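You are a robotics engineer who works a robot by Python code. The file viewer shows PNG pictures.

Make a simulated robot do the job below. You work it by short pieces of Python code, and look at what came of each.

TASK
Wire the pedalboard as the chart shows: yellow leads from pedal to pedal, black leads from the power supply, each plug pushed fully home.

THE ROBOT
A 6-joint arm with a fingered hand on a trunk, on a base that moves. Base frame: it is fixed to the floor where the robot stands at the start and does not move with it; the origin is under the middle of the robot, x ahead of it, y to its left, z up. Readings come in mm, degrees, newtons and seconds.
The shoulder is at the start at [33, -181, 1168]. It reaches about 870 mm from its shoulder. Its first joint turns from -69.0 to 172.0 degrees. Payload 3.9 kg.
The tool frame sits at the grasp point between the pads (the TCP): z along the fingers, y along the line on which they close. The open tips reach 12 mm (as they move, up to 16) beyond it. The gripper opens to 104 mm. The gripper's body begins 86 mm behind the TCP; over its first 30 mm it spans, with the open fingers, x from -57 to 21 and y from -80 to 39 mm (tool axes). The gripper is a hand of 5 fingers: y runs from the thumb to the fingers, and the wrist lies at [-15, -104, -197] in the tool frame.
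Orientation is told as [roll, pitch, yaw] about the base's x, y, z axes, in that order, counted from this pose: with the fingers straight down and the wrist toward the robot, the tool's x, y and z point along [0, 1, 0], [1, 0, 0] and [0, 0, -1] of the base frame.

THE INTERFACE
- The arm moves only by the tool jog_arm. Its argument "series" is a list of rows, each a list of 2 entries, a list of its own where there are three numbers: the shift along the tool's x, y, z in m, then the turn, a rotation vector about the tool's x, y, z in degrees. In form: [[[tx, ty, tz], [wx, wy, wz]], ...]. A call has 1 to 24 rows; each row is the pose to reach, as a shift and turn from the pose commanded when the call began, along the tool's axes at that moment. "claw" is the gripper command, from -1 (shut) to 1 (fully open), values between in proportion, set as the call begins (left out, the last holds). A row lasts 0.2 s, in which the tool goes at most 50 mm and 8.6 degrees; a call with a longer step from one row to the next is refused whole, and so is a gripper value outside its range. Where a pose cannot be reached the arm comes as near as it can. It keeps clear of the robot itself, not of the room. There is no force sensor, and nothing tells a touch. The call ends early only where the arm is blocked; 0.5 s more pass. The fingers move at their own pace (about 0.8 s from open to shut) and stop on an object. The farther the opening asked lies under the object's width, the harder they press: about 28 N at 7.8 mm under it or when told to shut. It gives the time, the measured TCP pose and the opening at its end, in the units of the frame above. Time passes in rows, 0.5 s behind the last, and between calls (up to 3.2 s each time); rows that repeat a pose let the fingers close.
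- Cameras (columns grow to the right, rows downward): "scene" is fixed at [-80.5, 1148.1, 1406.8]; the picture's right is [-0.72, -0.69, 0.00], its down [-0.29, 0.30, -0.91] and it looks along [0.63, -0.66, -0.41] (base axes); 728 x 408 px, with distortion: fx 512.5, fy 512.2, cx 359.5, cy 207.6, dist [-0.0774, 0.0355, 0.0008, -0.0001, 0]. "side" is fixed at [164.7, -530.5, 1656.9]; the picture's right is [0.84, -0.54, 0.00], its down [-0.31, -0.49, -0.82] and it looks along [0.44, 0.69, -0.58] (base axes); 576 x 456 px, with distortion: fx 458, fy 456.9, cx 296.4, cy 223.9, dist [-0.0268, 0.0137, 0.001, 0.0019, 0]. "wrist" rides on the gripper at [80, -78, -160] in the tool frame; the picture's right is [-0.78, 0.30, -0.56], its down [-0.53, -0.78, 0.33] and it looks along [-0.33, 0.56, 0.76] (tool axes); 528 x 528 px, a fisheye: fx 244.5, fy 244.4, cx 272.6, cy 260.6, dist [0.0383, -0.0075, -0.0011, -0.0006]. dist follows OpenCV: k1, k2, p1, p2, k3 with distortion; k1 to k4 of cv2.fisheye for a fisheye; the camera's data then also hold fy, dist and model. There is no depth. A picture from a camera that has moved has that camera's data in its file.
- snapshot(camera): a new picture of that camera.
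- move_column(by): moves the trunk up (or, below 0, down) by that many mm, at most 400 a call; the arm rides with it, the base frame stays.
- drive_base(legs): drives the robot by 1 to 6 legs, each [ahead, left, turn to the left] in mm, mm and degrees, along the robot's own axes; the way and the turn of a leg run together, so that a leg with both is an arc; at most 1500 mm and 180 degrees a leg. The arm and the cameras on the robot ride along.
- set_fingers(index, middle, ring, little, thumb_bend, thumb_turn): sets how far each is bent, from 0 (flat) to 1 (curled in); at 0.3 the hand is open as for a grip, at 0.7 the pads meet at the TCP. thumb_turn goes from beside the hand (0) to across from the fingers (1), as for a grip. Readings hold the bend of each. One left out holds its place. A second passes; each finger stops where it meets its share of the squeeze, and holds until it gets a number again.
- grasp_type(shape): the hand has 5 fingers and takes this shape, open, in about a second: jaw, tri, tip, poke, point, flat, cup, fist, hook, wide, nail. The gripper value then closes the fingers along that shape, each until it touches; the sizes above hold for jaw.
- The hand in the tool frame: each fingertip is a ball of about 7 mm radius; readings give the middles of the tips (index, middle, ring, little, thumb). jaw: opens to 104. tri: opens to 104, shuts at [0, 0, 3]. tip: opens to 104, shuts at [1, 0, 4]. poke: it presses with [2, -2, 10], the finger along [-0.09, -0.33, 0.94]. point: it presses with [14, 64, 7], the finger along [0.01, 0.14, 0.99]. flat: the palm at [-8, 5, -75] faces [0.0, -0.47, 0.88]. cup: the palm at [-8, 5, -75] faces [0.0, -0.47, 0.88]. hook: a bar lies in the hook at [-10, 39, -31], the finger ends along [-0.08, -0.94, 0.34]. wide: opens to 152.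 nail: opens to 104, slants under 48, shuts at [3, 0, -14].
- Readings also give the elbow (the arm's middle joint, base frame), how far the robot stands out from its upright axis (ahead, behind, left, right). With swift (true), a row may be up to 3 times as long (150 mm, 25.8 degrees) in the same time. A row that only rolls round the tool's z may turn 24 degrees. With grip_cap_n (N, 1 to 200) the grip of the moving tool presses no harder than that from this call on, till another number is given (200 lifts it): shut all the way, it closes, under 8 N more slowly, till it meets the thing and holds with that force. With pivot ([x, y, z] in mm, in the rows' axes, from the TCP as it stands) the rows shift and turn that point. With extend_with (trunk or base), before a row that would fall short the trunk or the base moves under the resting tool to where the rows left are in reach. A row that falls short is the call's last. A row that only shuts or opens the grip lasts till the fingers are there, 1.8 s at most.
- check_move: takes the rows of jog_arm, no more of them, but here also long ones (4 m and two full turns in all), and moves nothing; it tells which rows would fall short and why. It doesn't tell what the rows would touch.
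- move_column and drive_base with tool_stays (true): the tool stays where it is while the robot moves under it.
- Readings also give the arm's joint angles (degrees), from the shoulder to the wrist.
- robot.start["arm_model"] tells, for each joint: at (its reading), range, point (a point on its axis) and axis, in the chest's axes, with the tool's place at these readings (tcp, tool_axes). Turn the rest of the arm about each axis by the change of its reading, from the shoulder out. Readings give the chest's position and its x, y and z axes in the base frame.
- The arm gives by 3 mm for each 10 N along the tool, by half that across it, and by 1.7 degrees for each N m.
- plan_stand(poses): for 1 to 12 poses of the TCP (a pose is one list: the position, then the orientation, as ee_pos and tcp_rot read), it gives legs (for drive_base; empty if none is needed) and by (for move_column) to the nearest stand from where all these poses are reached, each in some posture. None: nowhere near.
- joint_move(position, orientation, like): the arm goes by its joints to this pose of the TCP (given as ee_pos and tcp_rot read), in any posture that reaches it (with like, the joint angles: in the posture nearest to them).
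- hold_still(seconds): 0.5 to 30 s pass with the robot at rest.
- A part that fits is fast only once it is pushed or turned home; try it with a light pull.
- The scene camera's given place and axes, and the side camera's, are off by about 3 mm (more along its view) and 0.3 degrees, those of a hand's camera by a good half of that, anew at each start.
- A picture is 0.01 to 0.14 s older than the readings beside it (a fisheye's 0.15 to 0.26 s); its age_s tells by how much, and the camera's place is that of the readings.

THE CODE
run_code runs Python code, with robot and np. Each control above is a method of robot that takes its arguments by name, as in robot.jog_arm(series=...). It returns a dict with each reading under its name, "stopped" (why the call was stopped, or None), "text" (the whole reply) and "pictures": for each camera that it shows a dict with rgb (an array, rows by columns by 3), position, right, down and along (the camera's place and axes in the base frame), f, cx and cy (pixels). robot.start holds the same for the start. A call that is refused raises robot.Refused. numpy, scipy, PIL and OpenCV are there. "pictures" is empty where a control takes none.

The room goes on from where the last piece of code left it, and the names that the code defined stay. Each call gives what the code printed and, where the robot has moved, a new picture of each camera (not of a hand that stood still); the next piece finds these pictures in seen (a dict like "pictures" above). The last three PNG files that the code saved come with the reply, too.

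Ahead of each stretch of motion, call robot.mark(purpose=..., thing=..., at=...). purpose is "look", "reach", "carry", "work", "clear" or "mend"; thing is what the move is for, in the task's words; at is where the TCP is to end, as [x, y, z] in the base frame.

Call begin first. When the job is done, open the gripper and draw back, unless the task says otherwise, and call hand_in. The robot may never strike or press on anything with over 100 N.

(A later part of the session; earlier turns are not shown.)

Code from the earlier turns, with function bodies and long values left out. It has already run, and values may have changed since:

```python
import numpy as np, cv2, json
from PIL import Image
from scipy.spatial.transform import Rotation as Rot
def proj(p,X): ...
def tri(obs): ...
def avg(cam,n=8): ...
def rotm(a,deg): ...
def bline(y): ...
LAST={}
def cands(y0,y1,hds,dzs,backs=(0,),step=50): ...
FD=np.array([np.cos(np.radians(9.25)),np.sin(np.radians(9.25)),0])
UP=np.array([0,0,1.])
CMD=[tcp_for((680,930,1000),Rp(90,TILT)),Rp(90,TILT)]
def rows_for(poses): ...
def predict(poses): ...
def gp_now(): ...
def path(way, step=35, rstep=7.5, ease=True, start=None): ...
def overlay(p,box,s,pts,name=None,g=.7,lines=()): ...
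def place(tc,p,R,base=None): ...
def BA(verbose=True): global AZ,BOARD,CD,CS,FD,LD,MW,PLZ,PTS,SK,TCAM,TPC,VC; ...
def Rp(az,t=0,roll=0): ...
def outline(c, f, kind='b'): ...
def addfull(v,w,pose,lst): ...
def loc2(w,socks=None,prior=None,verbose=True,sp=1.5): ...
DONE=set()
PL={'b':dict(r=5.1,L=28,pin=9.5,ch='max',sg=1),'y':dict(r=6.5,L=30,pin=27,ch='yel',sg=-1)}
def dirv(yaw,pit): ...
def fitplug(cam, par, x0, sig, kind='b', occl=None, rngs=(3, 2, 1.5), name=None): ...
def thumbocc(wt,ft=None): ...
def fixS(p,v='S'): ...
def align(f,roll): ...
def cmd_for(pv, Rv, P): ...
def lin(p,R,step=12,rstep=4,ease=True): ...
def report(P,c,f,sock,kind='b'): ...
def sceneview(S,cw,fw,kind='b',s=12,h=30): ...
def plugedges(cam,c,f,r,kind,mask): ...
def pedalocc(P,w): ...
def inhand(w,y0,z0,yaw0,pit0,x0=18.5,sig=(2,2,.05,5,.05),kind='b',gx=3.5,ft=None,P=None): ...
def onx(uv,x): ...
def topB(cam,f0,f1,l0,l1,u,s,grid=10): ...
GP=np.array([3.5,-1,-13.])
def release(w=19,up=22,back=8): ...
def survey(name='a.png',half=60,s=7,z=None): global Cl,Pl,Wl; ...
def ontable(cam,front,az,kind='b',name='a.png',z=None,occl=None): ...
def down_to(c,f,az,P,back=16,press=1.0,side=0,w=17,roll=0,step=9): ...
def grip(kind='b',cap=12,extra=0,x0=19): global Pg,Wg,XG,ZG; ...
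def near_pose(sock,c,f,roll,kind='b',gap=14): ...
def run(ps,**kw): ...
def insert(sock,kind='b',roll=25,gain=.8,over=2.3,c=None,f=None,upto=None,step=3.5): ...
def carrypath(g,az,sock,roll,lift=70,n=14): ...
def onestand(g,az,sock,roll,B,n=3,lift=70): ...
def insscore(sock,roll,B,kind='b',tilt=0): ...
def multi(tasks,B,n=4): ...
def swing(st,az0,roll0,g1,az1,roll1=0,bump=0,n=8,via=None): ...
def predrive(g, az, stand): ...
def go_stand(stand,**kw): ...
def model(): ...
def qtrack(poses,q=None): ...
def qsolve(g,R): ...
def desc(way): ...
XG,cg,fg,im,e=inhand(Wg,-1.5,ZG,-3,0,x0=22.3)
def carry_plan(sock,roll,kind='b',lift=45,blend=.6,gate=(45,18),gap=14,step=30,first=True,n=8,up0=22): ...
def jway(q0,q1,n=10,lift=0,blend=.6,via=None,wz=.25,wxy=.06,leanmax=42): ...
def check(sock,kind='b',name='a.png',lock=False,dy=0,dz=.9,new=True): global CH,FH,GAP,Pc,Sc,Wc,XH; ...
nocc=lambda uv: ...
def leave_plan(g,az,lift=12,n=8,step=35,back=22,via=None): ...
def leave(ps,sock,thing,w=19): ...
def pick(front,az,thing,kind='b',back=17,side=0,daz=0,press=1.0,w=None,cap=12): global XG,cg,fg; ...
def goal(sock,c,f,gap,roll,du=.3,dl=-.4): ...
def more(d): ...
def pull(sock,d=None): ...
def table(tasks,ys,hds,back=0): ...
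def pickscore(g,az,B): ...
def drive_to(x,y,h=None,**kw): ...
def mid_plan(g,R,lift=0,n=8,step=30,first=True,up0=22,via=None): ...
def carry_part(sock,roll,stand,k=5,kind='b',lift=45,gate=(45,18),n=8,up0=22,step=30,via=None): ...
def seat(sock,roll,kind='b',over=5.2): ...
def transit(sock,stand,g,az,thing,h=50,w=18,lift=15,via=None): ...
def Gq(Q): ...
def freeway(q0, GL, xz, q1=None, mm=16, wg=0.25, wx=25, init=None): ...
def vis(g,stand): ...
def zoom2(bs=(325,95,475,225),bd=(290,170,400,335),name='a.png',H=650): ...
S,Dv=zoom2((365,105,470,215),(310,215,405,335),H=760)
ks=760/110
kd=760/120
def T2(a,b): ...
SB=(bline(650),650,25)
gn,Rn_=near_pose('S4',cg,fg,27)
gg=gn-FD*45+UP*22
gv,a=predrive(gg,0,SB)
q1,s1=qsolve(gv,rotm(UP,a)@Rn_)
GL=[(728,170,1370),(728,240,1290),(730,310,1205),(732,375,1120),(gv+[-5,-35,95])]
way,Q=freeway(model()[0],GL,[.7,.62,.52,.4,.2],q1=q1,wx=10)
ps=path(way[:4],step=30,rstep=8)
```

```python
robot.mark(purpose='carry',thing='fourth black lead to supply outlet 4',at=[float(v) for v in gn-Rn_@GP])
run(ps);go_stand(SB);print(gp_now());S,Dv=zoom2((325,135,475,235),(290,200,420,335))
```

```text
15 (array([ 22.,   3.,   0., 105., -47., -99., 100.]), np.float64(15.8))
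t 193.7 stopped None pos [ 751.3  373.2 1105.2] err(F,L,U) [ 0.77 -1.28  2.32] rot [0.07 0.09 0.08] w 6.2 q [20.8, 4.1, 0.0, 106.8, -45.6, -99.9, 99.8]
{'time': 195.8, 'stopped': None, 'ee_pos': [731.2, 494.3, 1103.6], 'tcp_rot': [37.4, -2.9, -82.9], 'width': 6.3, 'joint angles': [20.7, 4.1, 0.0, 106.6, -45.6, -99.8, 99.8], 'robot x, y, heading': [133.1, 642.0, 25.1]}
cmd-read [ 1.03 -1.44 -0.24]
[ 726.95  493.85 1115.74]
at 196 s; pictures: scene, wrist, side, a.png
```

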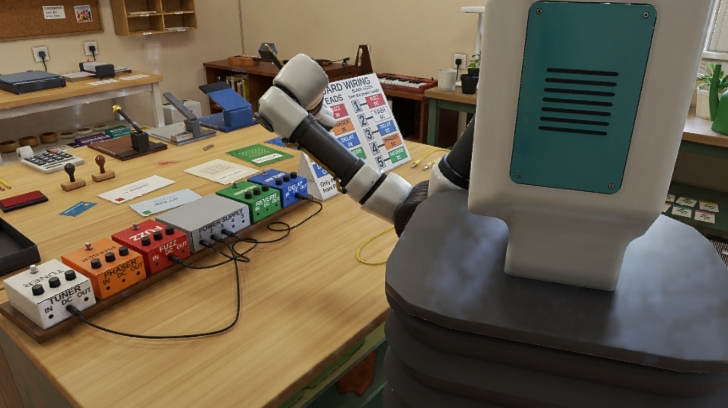

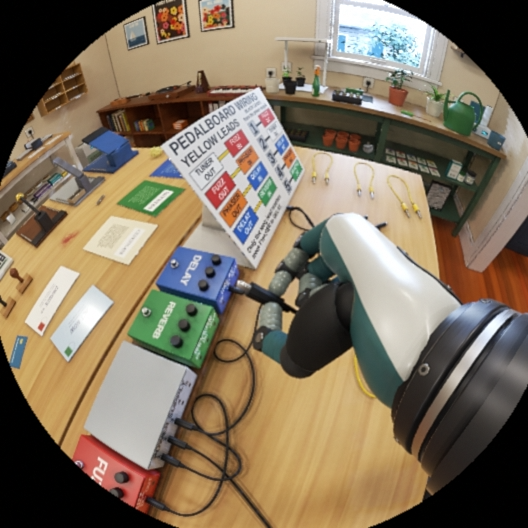

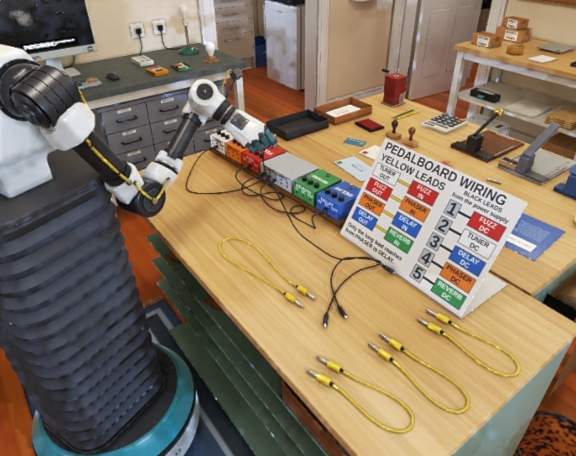

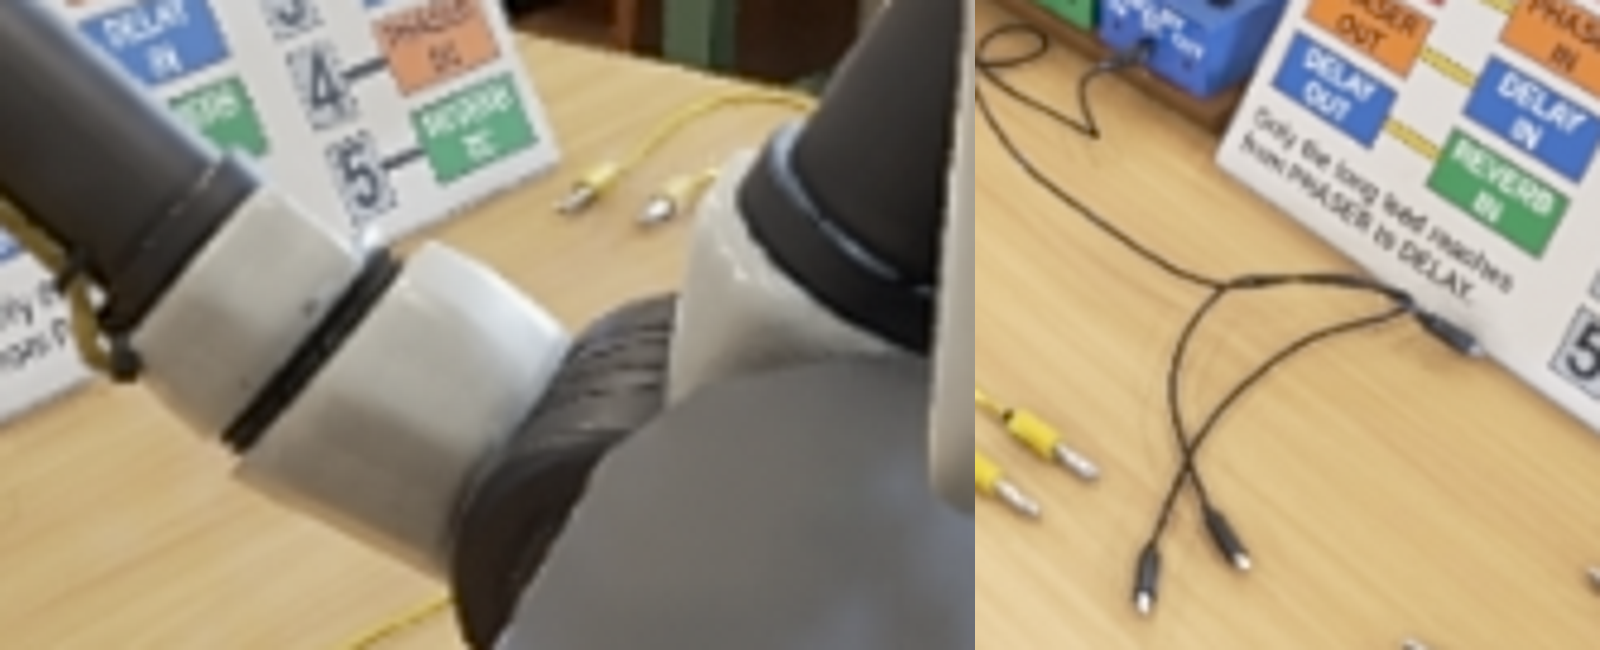

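```python
ps=carry_plan('S4',27,lift=25,gate=(40,22),first=False,n=5)
assert predict(ps)[1]>5
robot.mark(purpose='carry',thing='fourth black lead to supply outlet 4',at=[float(v) for v in ps[-1][0]])
run(ps);check('S4')
```

```text
[ 745.  515. 1091.] FLU [ -93. -107.  190.] az 7 lean 32 xz 0.53
   [ 759.  535. 1062.] FLU [-76. -89. 160.] az 6 lean 27 xz 0.43
   [ 766.  556. 1023.] FLU [-67. -70. 121.] az 5 lean 23 xz 0.3
   [761. 575. 975.] FLU [-68. -50.  74.] az 5 lean 22 xz 0.14
   [743. 592. 923.] FLU [-83. -30.  22.] az 5 lean 27 xz -0.04
   [782. 598. 901.] FLU [-43. -30.  -0.] az 5 lean 27 xz -0.04
11 (array([ 46.,   6.,   0.,  43.,  -5., -94., 105.]), np.float64(8.7)) home [(array([ 60.88,   6.3 ,   0.  ,  14.09,  -6.29, -79.65, 105.62]), np.float64(3.486717981074684))]
11 (array([ 46.,   6.,   0.,  43.,  -5., -94., 105.]), np.float64(8.7))
t 198.5 stopped None pos [774.9 603.5 890.1] err(F,L,U) [-2.88  1.26  0.67] rot [ 0.17  0.36 -0.19] w 6.2 q [43.9, 6.2, 0.0, 46.8, -4.5, -95.5, 105.1]
loc-read [-0.03  0.06 -0.42 -0.04 -0.02  0.11] | loc-cmd FLU [-2.5   0.39  0.65] [ 0.16  0.19 -0.11] | socks 0  knobs 5 0.14
in hand [ 23.02  -2.06 -12.57  -5.     1.     5.43] 0.07 fingers [[3.7, 9.1, -14.0], [1.6, -11.6, -14.6]]
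tip-socket FLU [-16.72   1.41   0.01] front [-26.22   1.28   0.15] dir L,U deg [ 0.75 -0.84]
at 199 s; pictures: scene, wrist, side, a.png
```

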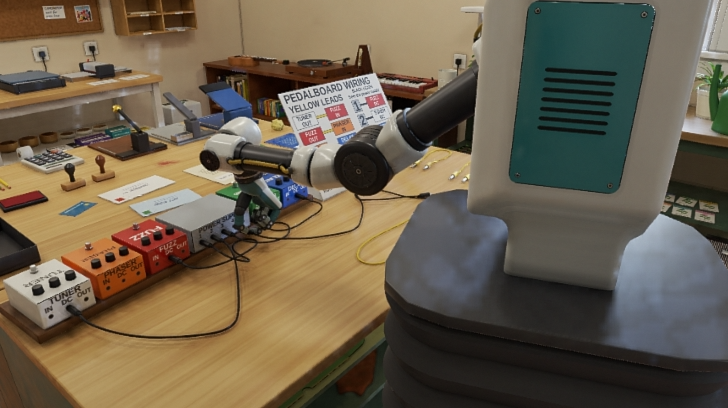

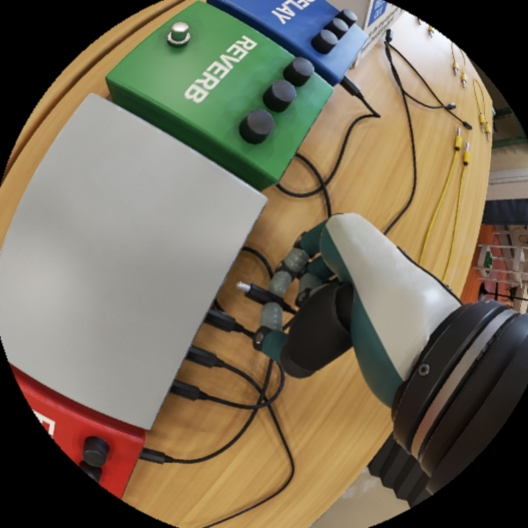

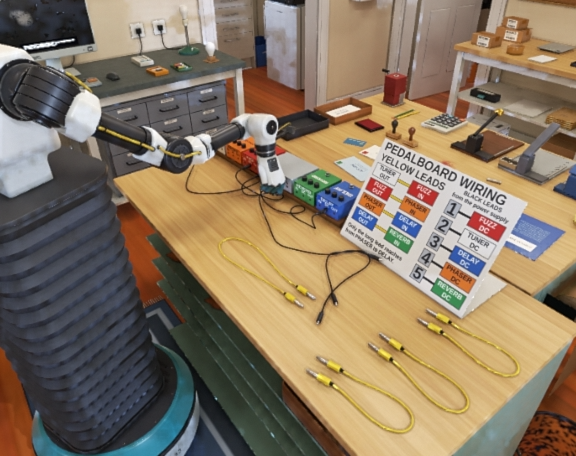

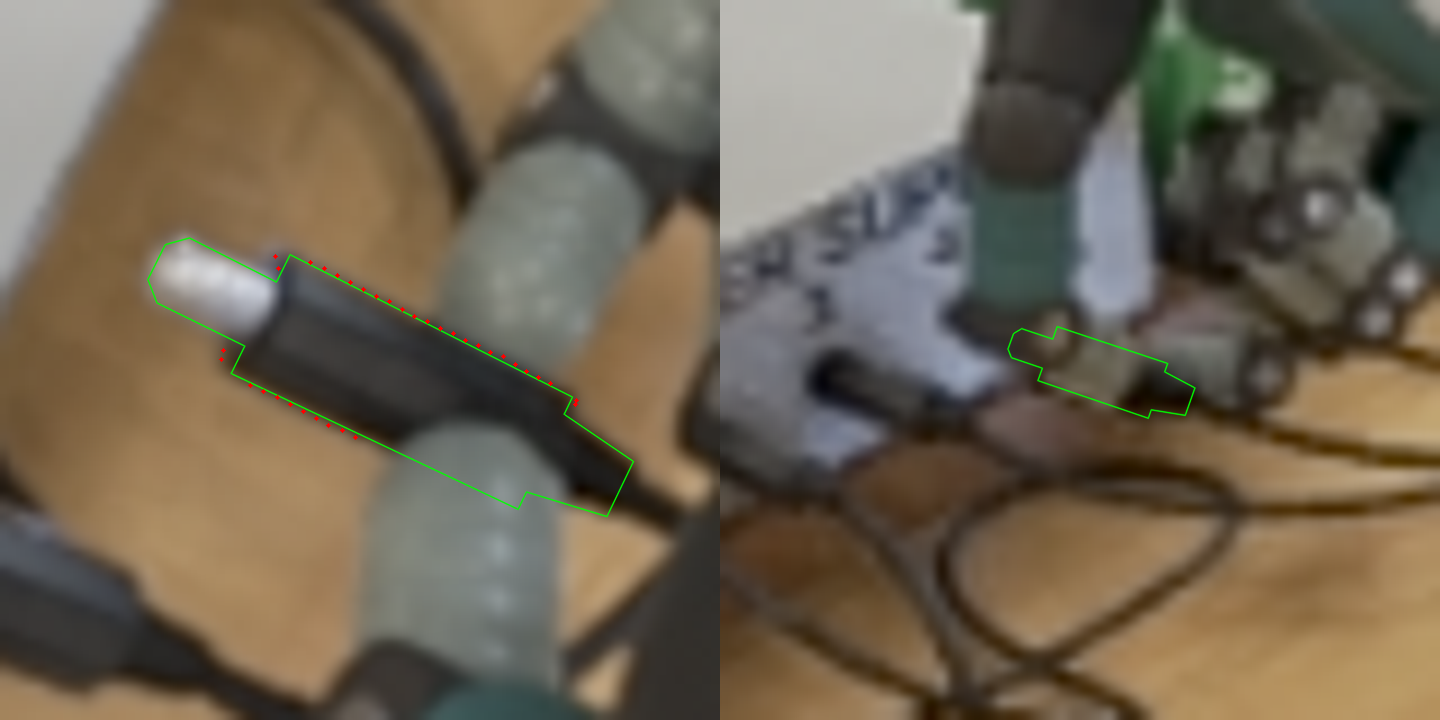

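```python
for roll in (24,27,30,33,36):
    p1,R1=cmd_for(*goal('S4',CH,FH,-7,roll),Pc);print(roll,qtrack([(CMD[0]*.5+p1*.5,R1),(p1,R1)])[-1],robot.check_move(series=rows_for([(p1,R1)]))['text'][:200])
```

```text
24 (array([ 58.96,   5.46,   0.  ,  16.96,  -9.85, -80.41, 107.81]), np.float64(6.373066703046131)) every row is in reach
fingertips at the last pose, as now bent (base frame): [[815.0, 594.0, 898.0], [805.0, 585.0, 944.0], [788.0, 583.0, 952.0], [776.0, 581.0, 957.0], [812.0, 613.0, 908.0]]
27 (array([ 57.54,   6.44,   0.  ,  20.46,  -6.25, -81.72, 106.06]), np.float64(8.61716527445427)) every row is in reach
fingertips at the last pose, as now bent (base frame): [[815.0, 594.0, 898.0], [805.0, 583.0, 943.0], [788.0, 580.0, 951.0], [777.0, 578.0, 956.0], [812.0, 613.0, 908.0]]
30 (array([ 56.69,   7.43,   0.  ,  22.66,  -2.68, -82.44, 104.54]), np.float64(9.809356305482165)) every row is in reach
fingertips at the last pose, as now bent (base frame): [[815.0, 595.0, 897.0], [805.0, 581.0, 942.0], [789.0, 578.0, 950.0], [777.0, 575.0, 955.0], [812.0, 612.0, 909.0]]
33 (array([ 56.14,   8.45,   0.  ,  24.12,   0.9 , -82.87, 103.12]), np.float64(10.396328469198219)) every row is in reach
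fingertips at the last pose, as now bent (base frame): [[815.0, 595.0, 897.0], [806.0, 579.0, 941.0], [789.0, 575.0, 948.0], [777.0, 573.0, 953.0], [812.0, 612.0, 909.0]]
36 (array([ 55.83,   9.47,   0.  ,  24.97,   4.47, -83.04, 101.74]), np.float64(10.466945892671484)) every row is in reach
fingertips at the last pose, as now bent (base frame): [[815.0, 595.0, 896.0], [806.0, 577.0, 940.0], [790.0, 573.0, 947.0], [778.0, 570.0, 952.0], [812.0, 611.0, 909.0]]
at 199 s; pictures: scene, wrist, side
```

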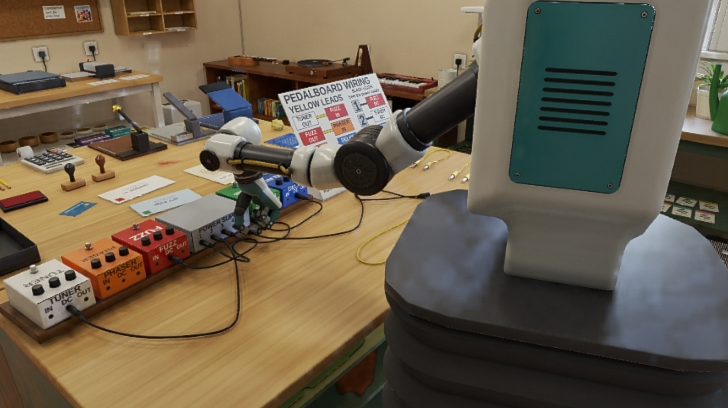

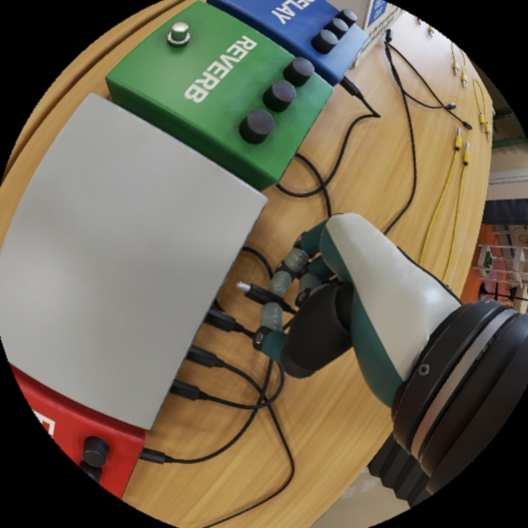

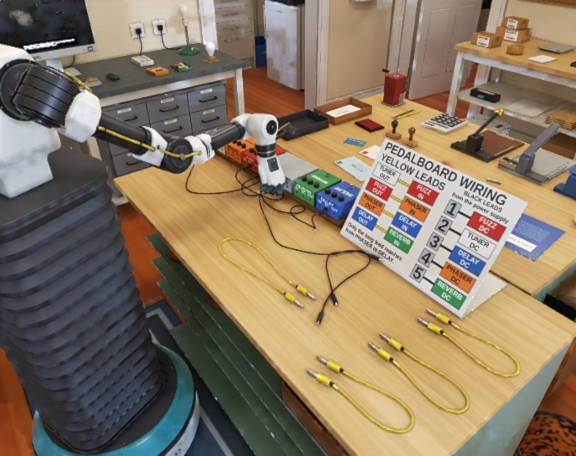

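```python
seat('S4',29)
```

```text
7 (array([ 56.,   7.,   0.,  24.,  -4., -83., 105.]), np.float64(11.2))
t 200.9 stopped None pos [806.4 606.4 888.6] err(F,L,U) [-2.95 -0.05 -0.78] rot [-0.19  0.31 -0.03] w 5.8 q [55.5, 7.0, 0.0, 24.7, -3.9, -84.1, 105.1]
loc-read [-0.43  0.68 -0.1   0.04  0.01  0.1 ] | loc-cmd FLU [-2.49  0.49 -0.27] [-0.06  0.33  0.1 ] | socks 0  knobs 6 0.12
in hand [ 22.32  -0.11 -12.58  -5.19   1.     5.29] 0.09 fingers [[3.7, 9.1, -14.0], [1.6, -11.6, -14.6]]
tip-socket FLU [13.9  -1.59 -1.61] front [ 4.4  -1.66 -1.58] dir L,U deg [ 0.45 -0.17]
t 205.0 stopped None pos [804.6 607.4 890.5] err(F,L,U) [-0.08  1.23  1.12] rot [-0.08  0.14  0.18] w 5.8 q [53.2, 6.9, 0.0, 29.4, -3.8, -86.4, 105.1]
loc-read [ 0.75  0.6  -0.24  0.    0.03 -0.01] | loc-cmd FLU [0.8  1.56 1.25] [-0.03  0.17  0.15] | socks 0  knobs 6 0.13
in hand [ 22.32  -0.8  -12.58  -5.24   1.     5.28] 0.25 fingers [[4.0, 8.9, -13.1], [1.6, -11.6, -14.6]]
tip-socket FLU [12.73  0.12  0.34] front [3.23 0.03 0.34] dir L,U deg [0.54 0.01]
HOME
at 205 s; pictures: scene, wrist, side, b.png, a.png
```

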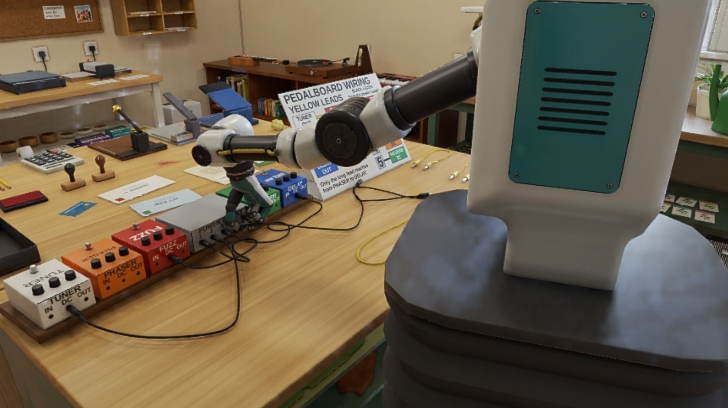

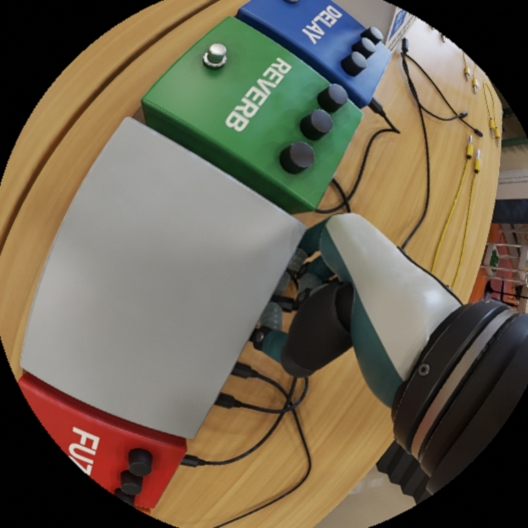

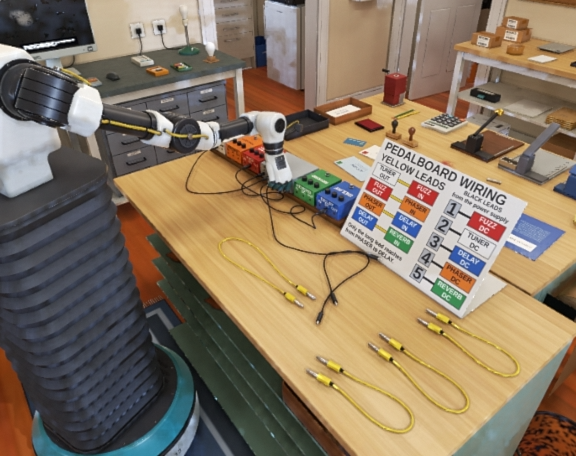

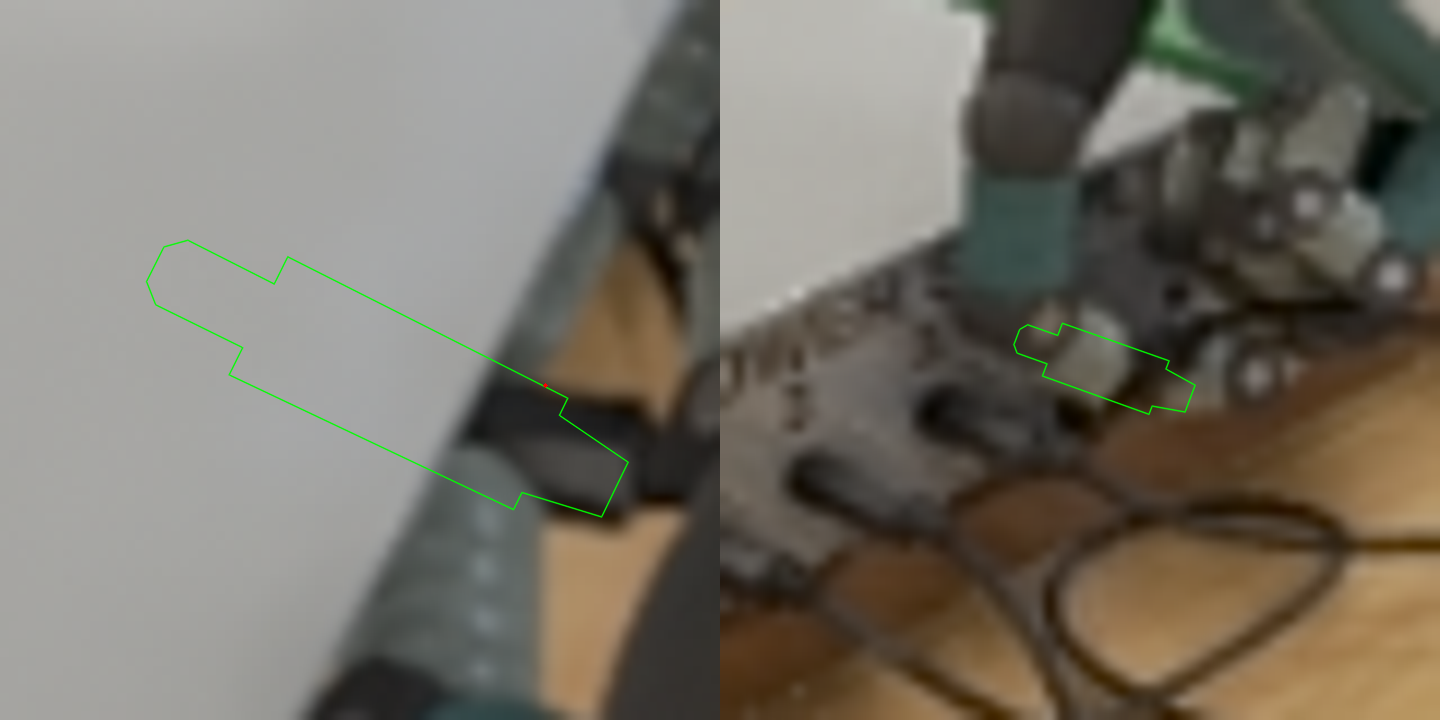

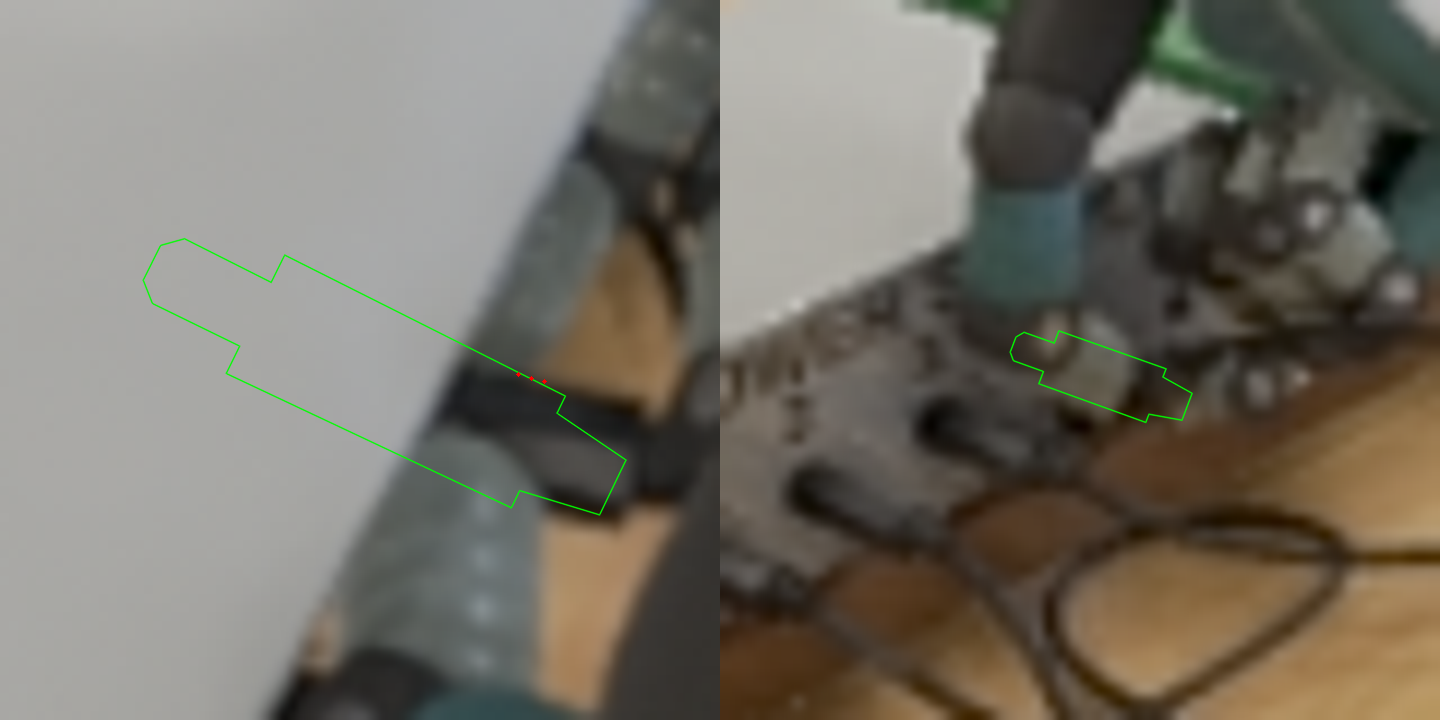

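```python
DONE.discard('S4')
W=avg('wrist',8);S=fixS(avg('scene',8));Dv=fixS(avg('side',8),'D')
a=overlay(W,(240,250,340,350),8,[],g=.5);u=proj(S,SK['S4'])[0].round().astype(int)
b=overlay(S,(u[0]-25,u[1]-25,u[0]+35,u[1]+25),16,[SK['S4'],SK['S5'],SK['S3']],g=.55)
Image.fromarray(np.hstack([a,b])).save('a.png')
u=proj(Dv,SK['S4'])[0].round().astype(int);overlay(Dv,(u[0]-35,u[1]-25,u[0]+25,u[1]+35),14,[SK['S4'],SK['S5'],SK['S3']],'b.png',g=.55);print(LAST['fingertips'])
```

```text
[[4.0, 8.9, -13.1], [-7.9, -1.8, -58.5], [-24.7, -4.1, -66.1], [-37.5, -4.4, -71.3], [1.6, -11.6, -14.6]]
at 205 s; pictures: a.png, b.png
```

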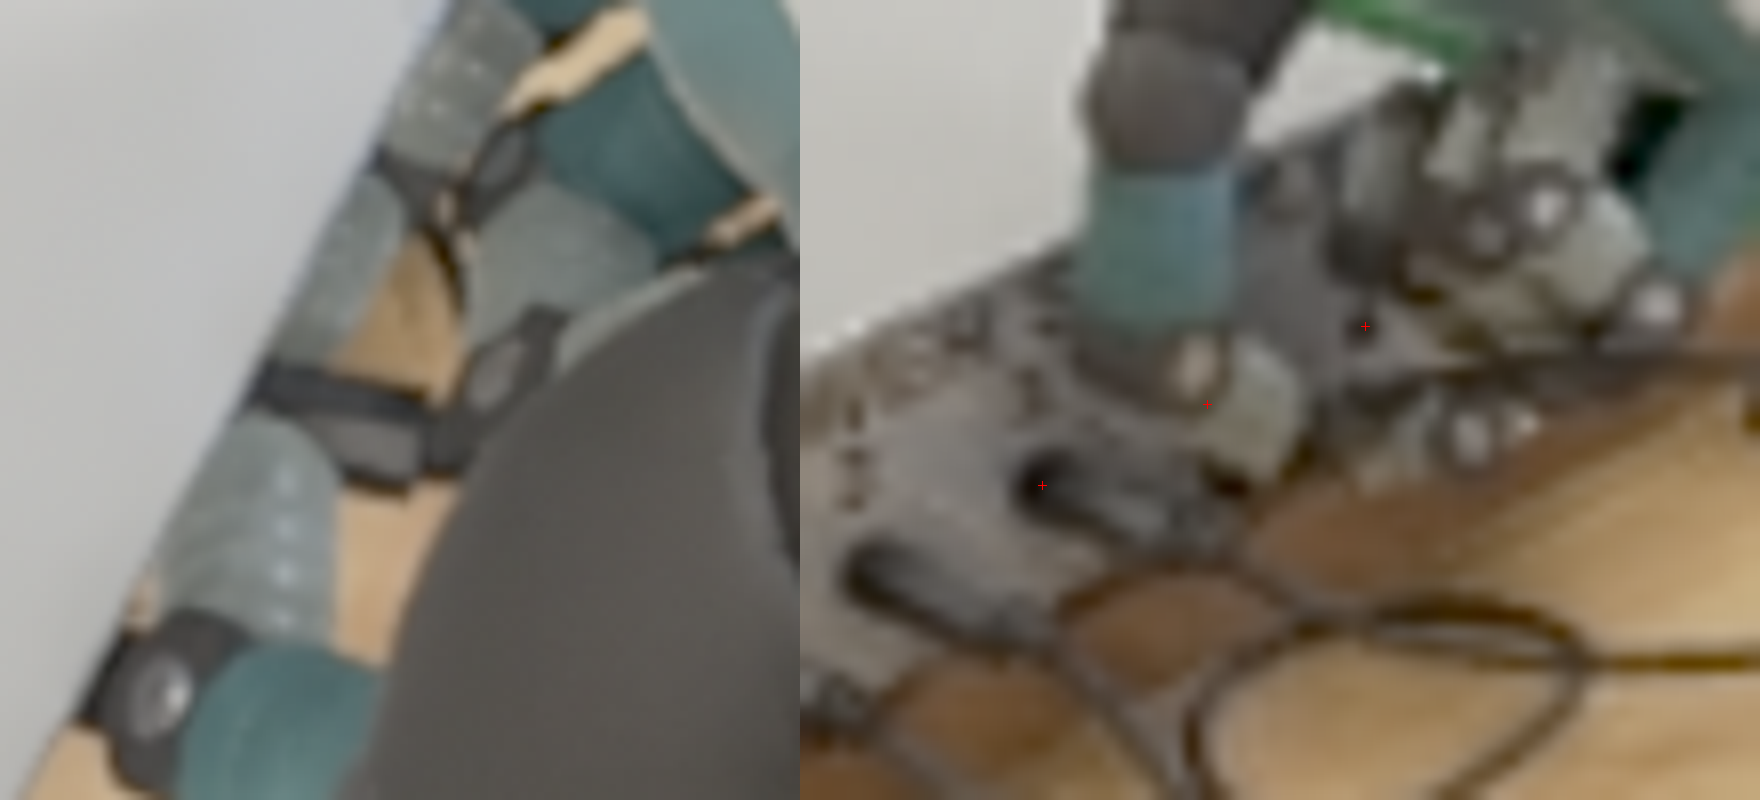

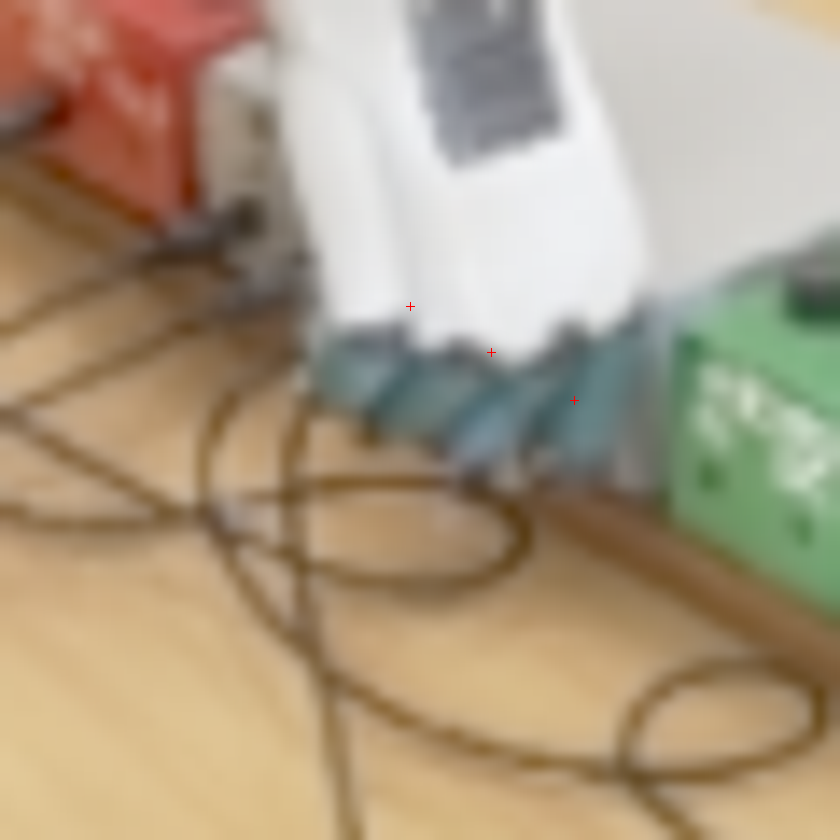

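```python
g0=gp_now();R=CMD[1];ps=path([(g0-FD*35+UP*5,R)],step=12)
robot.mark(purpose='mend',thing='plug that missed supply outlet 4',at=[float(v) for v in ps[-1][0]])
run(ps)
W=avg('wrist',8);S=fixS(avg('scene',8));Pc=loc2(W)
a=overlay(W,(225,250,325,350),8,[],g=.6);u=proj(S,gp_now())[0].round().astype(int)
b=overlay(S,(u[0]-35,u[1]-25,u[0]+25,u[1]+25),16,[SK['S4'],SK['S5'],SK['S3']],g=.55)
Image.fromarray(np.hstack([a,b])).save('a.png');print(u,LAST['fingertips'])
```

```text
4 (array([ 41.,   7.,   0.,  53.,  -3., -98., 106.]), np.float64(17.4))
t 206.1 stopped None pos [768.5 602.  896.8] err(F,L,U) [-1.58  1.72  2.42] rot [0.03 0.06 0.03] w 5.8 q [40.8, 6.8, 0.0, 53.5, -2.7, -98.2, 105.5]
loc-read [ 0.99  0.44 -0.52 -0.03 -0.    0.05] | loc-cmd FLU [-0.42  1.32  1.43] [-0.02  0.08  0.1 ] | socks 0  knobs 6 0.11
[250 230] [[4.0, 8.9, -13.1], [-7.9, -1.8, -58.5], [-24.7, -4.1, -66.1], [-37.5, -4.4, -71.3], [1.6, -11.6, -14.6]]
at 206 s; pictures: scene, wrist, side, a.png
```

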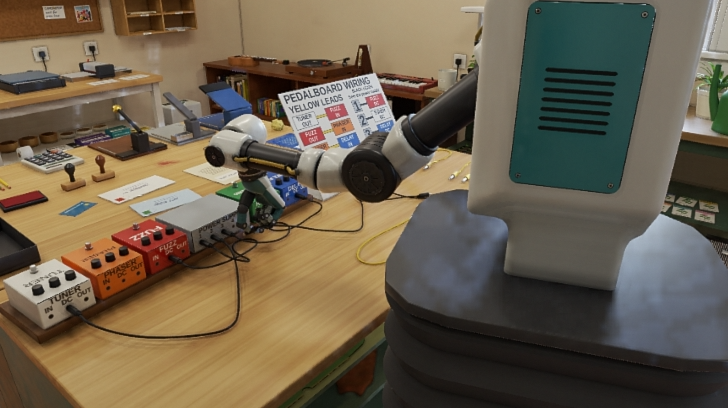

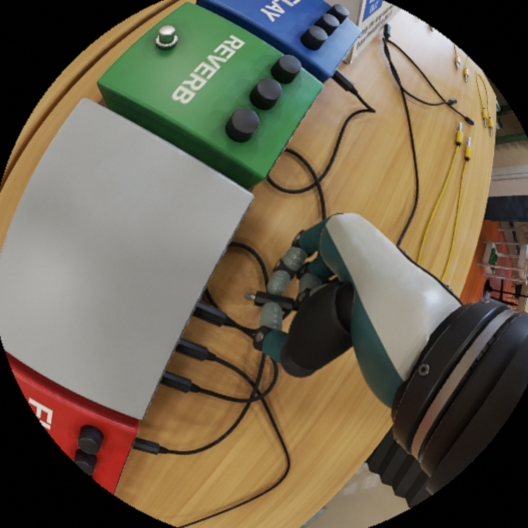

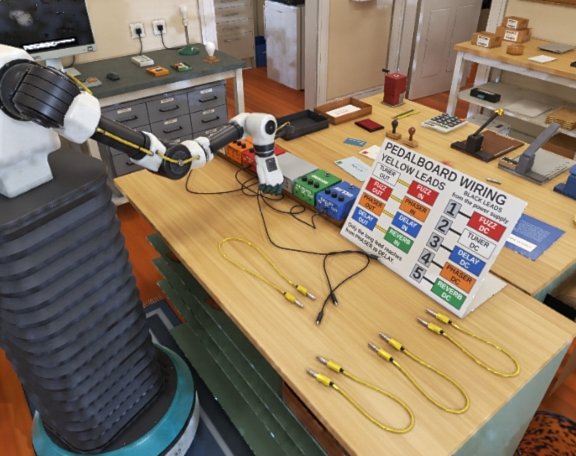

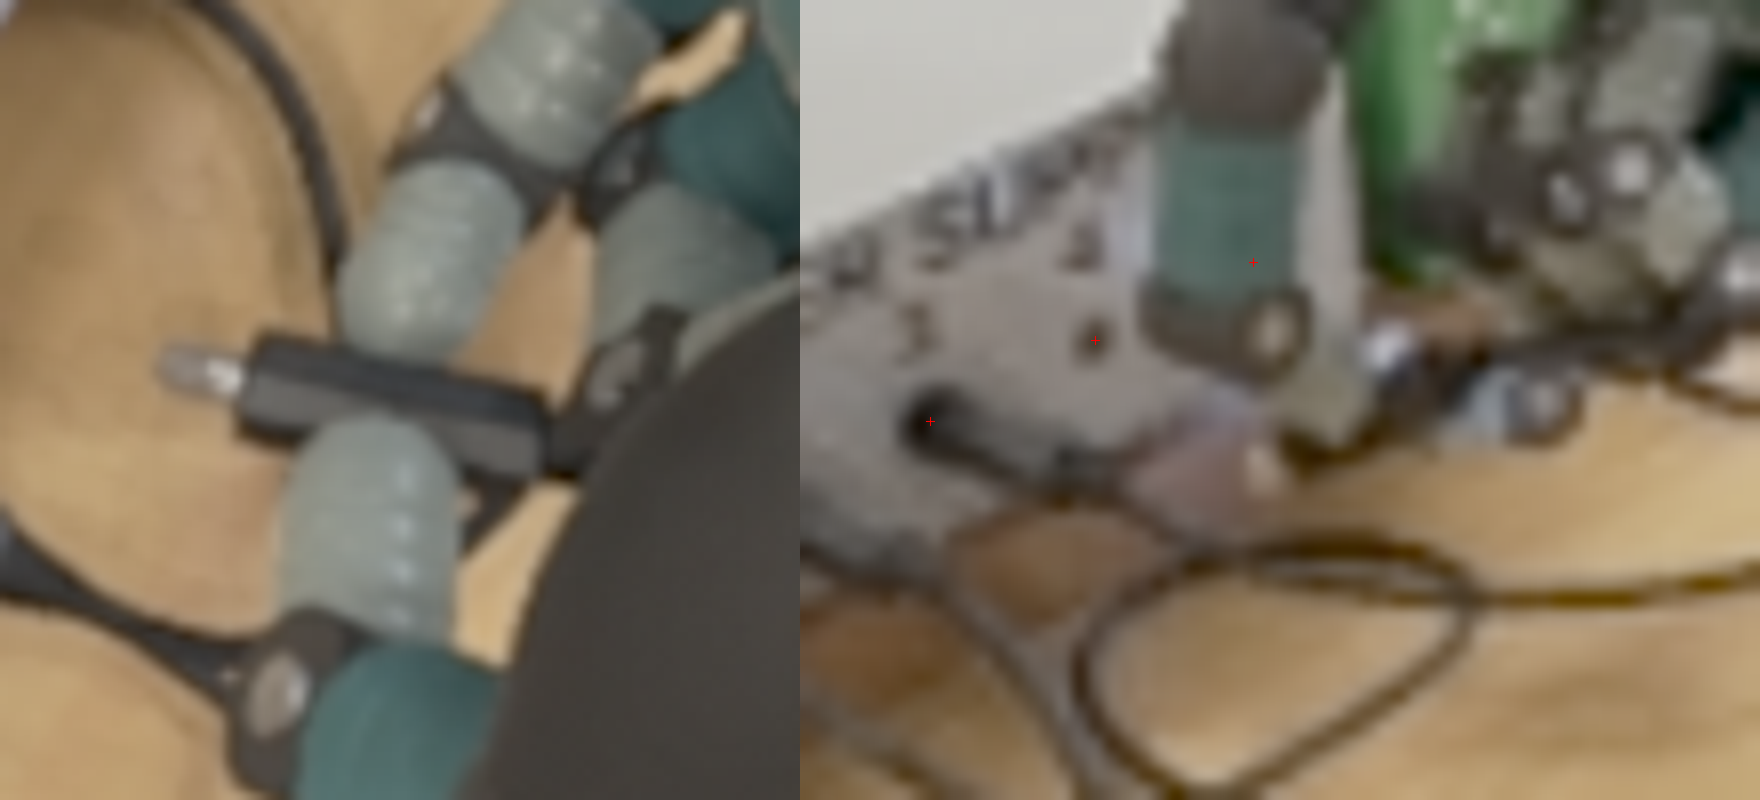

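```python
print(PL)
Cw=place(TCAM,*Pc,W)
X,e=tri([(Cw,np.array([225+165/8-.5,250+367/8-.5])),(S,np.array([215+(1258-800)/16-.5,205+475/16-.5]))]);print(X,e,Pc[1].T@(X-Pc[0]))
```

```text
{'b': {'r': 5.1, 'L': 27.1, 'pin': 9.5, 'ch': 'max', 'sg': 1}, 'y': {'r': 6.5, 'L': 30, 'pin': 27, 'ch': 'yel', 'sg': -1}}
[787.2  605.92 894.23] [array([ 0.55, -0.29]), array([-0.19,  0.07])] [17.8  -1.83  2.26]
at 206 s; pictures: none, as the robot has not moved
```

```python
XH,CH,FH,im,e=inhand(W,-1.35,-12.6,-2,47,x0=15.5,sig=(3,.65,1,2.5,5));print(XH,e,CH+9.5*FH)
cw,fw=report(Pc,CH,FH,'S4');Image.fromarray(np.hstack([im,sceneview(S,cw,fw)])).save('a.png')
def align(f,roll):
    t=np.degrees(np.arctan2(f[2],f[0]));R=Rp(AZ,t,roll);a=R@f;ax=np.cross(a,FD);return Rot.from_rotvec(ax/max(np.linalg.norm(ax),1e-9)*np.arcsin(np.linalg.norm(ax))).as_matrix()@R
for roll in (15,20,25,30):
    p1,R1=cmd_for(*goal('S4',CH,FH,22,roll),Pc);p2,R2=cmd_for(*goal('S4',CH,FH,-7,roll),Pc)
    ps=path([(p1+R1@GP,R1),(p2+R2@GP,R2)],step=20);print(roll,len(ps),predict(ps),qtrack(ps)[-3])
```

```text
[ 14.41  -2.07 -11.27  -2.7   37.91   5.54] 0.0746300830212972 [19.58 -2.83  1.27]
tip-socket FLU [-35.42   6.73  -6.1 ] front [-43.     4.23  -0.95] dir L,U deg [ 15.1  -31.08]
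15 8 (array([ 30.,  -0.,   0.,  56., -37., -67., 134.]), np.float64(19.0)) (array([ 23.92,  -1.35,   0.  ,  65.33, -37.13, -70.39, 132.52]), np.float64(21.65345643232802))
20 8 (array([ 29.,   1.,   0.,  59., -31., -68., 133.]), np.float64(19.0)) (array([ 23.39,  -0.1 ,   0.  ,  68.  , -30.97, -70.68, 131.7 ]), np.float64(22.89746122567175))
25 8 (array([ 28.,   2.,   0.,  62., -24., -68., 132.]), np.float64(18.9)) (array([ 22.86,   1.33,   0.  ,  70.46, -24.64, -71.06, 131.13]), np.float64(24.328867828270198))
30 8 (array([ 28.,   4.,   0.,  65., -18., -68., 131.]), np.float64(18.9)) (array([ 22.27,   2.92,   0.  ,  72.75, -18.23, -71.38, 130.89]), np.float64(25.91735512411848))
at 206 s; pictures: a.png
```

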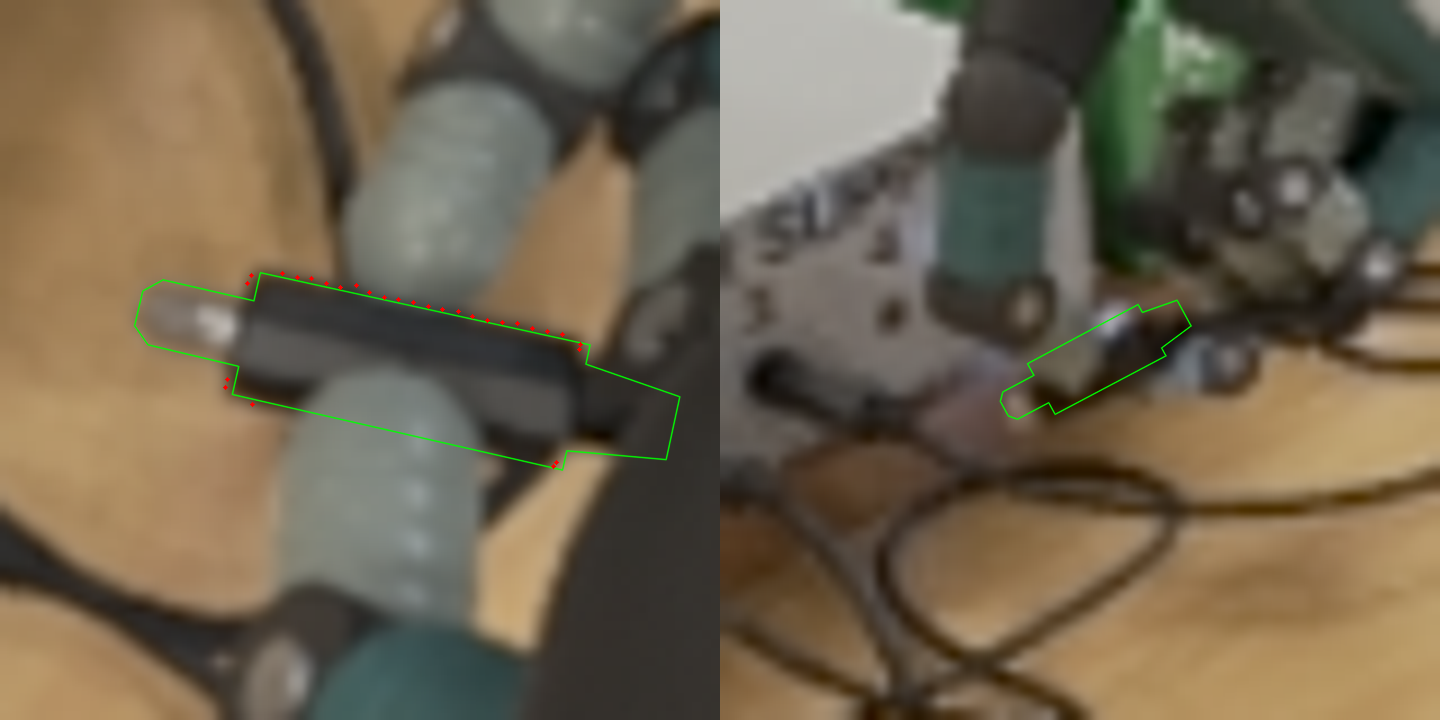

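```python
XH,CH,FH,im,e=inhand(W,-1.35,-11.2,-2,41,x0=14.5,sig=(3,.65,1,2.5,1.5));print(XH,e,CH+9.5*FH)
p1,R1=cmd_for(*goal('S4',CH,FH,9.5+9,23),Pc);g1=p1+R1@GP;g0=gp_now()
Rm=(Rot.from_rotvec(Rot.from_matrix(R1@CMD[1].T).as_rotvec()*.8)).as_matrix()@CMD[1]
ps=path([(g1-FD*10+UP*4,Rm),(g1,R1)],step=8,rstep=8)
robot.mark(purpose='mend',thing='plug that missed supply outlet 4',at=[float(v) for v in ps[-1][0]])
run(ps)
def view2(sock,name='a.png',hs=22):
    global W,S,Pc,Cw
    W=avg('wrist',8);S=fixS(avg('scene',10));Pc=loc2(W);Cw=place(TCAM,*Pc,W)
    cw,fw=report(Pc,CH,FH,sock,KIND[0]);u=proj(Cw,cw-5*fw)[0].round().astype(int);h=50
    a=overlay(W,(u[0]-h,u[1]-h,u[0]+h,u[1]+h),8,[],g=.6)
    u=proj(S,cw-3*fw)[0].round().astype(int);box=(u[0]-hs,u[1]-hs,u[0]+hs,u[1]+hs);print(box)
    b=overlay(S,box,800/(2*hs),[SK[sock]],g=.6);c=overlay(S,box,800/(2*hs),[SK[sock]],g=.6,lines=[outline(cw,fw,KIND[0])(S)])
    Image.fromarray(np.hstack([a,b[:800]])).save(name);Image.fromarray(c).save('b.png')
KIND=['b'];view2('S4')
```

```text
[ 14.01  -1.79 -10.41  -1.17  40.43   5.58] 0.06395462516553115 [18.73 -2.1   2.57]
7 (array([ 22.,   1.,   0.,  70., -29., -68., 133.]), np.float64(18.9))
t 208.1 stopped None pos [798.7 603.9 890.1] err(F,L,U) [-1.71  2.07 -0.3 ] rot [ 0.29  0.08 -0.22] w 5.8 q [22.0, 0.4, 0.0, 69.9, -28.7, -68.0, 133.2]
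loc-read [ 0.73 -0.22 -0.04 -0.12  0.05  0.02] | loc-cmd FLU [-0.09  1.39  0.46] [ 0.11  0.13 -0.16] | socks 6 0.35 knobs 9 0.11
tip-socket FLU [-8.68 -0.43 -0.68] front [-18.18  -0.39  -0.68] dir L,U deg [-0.27 -0.03]
(np.int64(218), np.int64(206), np.int64(262), np.int64(250))
at 208 s; pictures: scene, wrist, side, a.png, b.png
```

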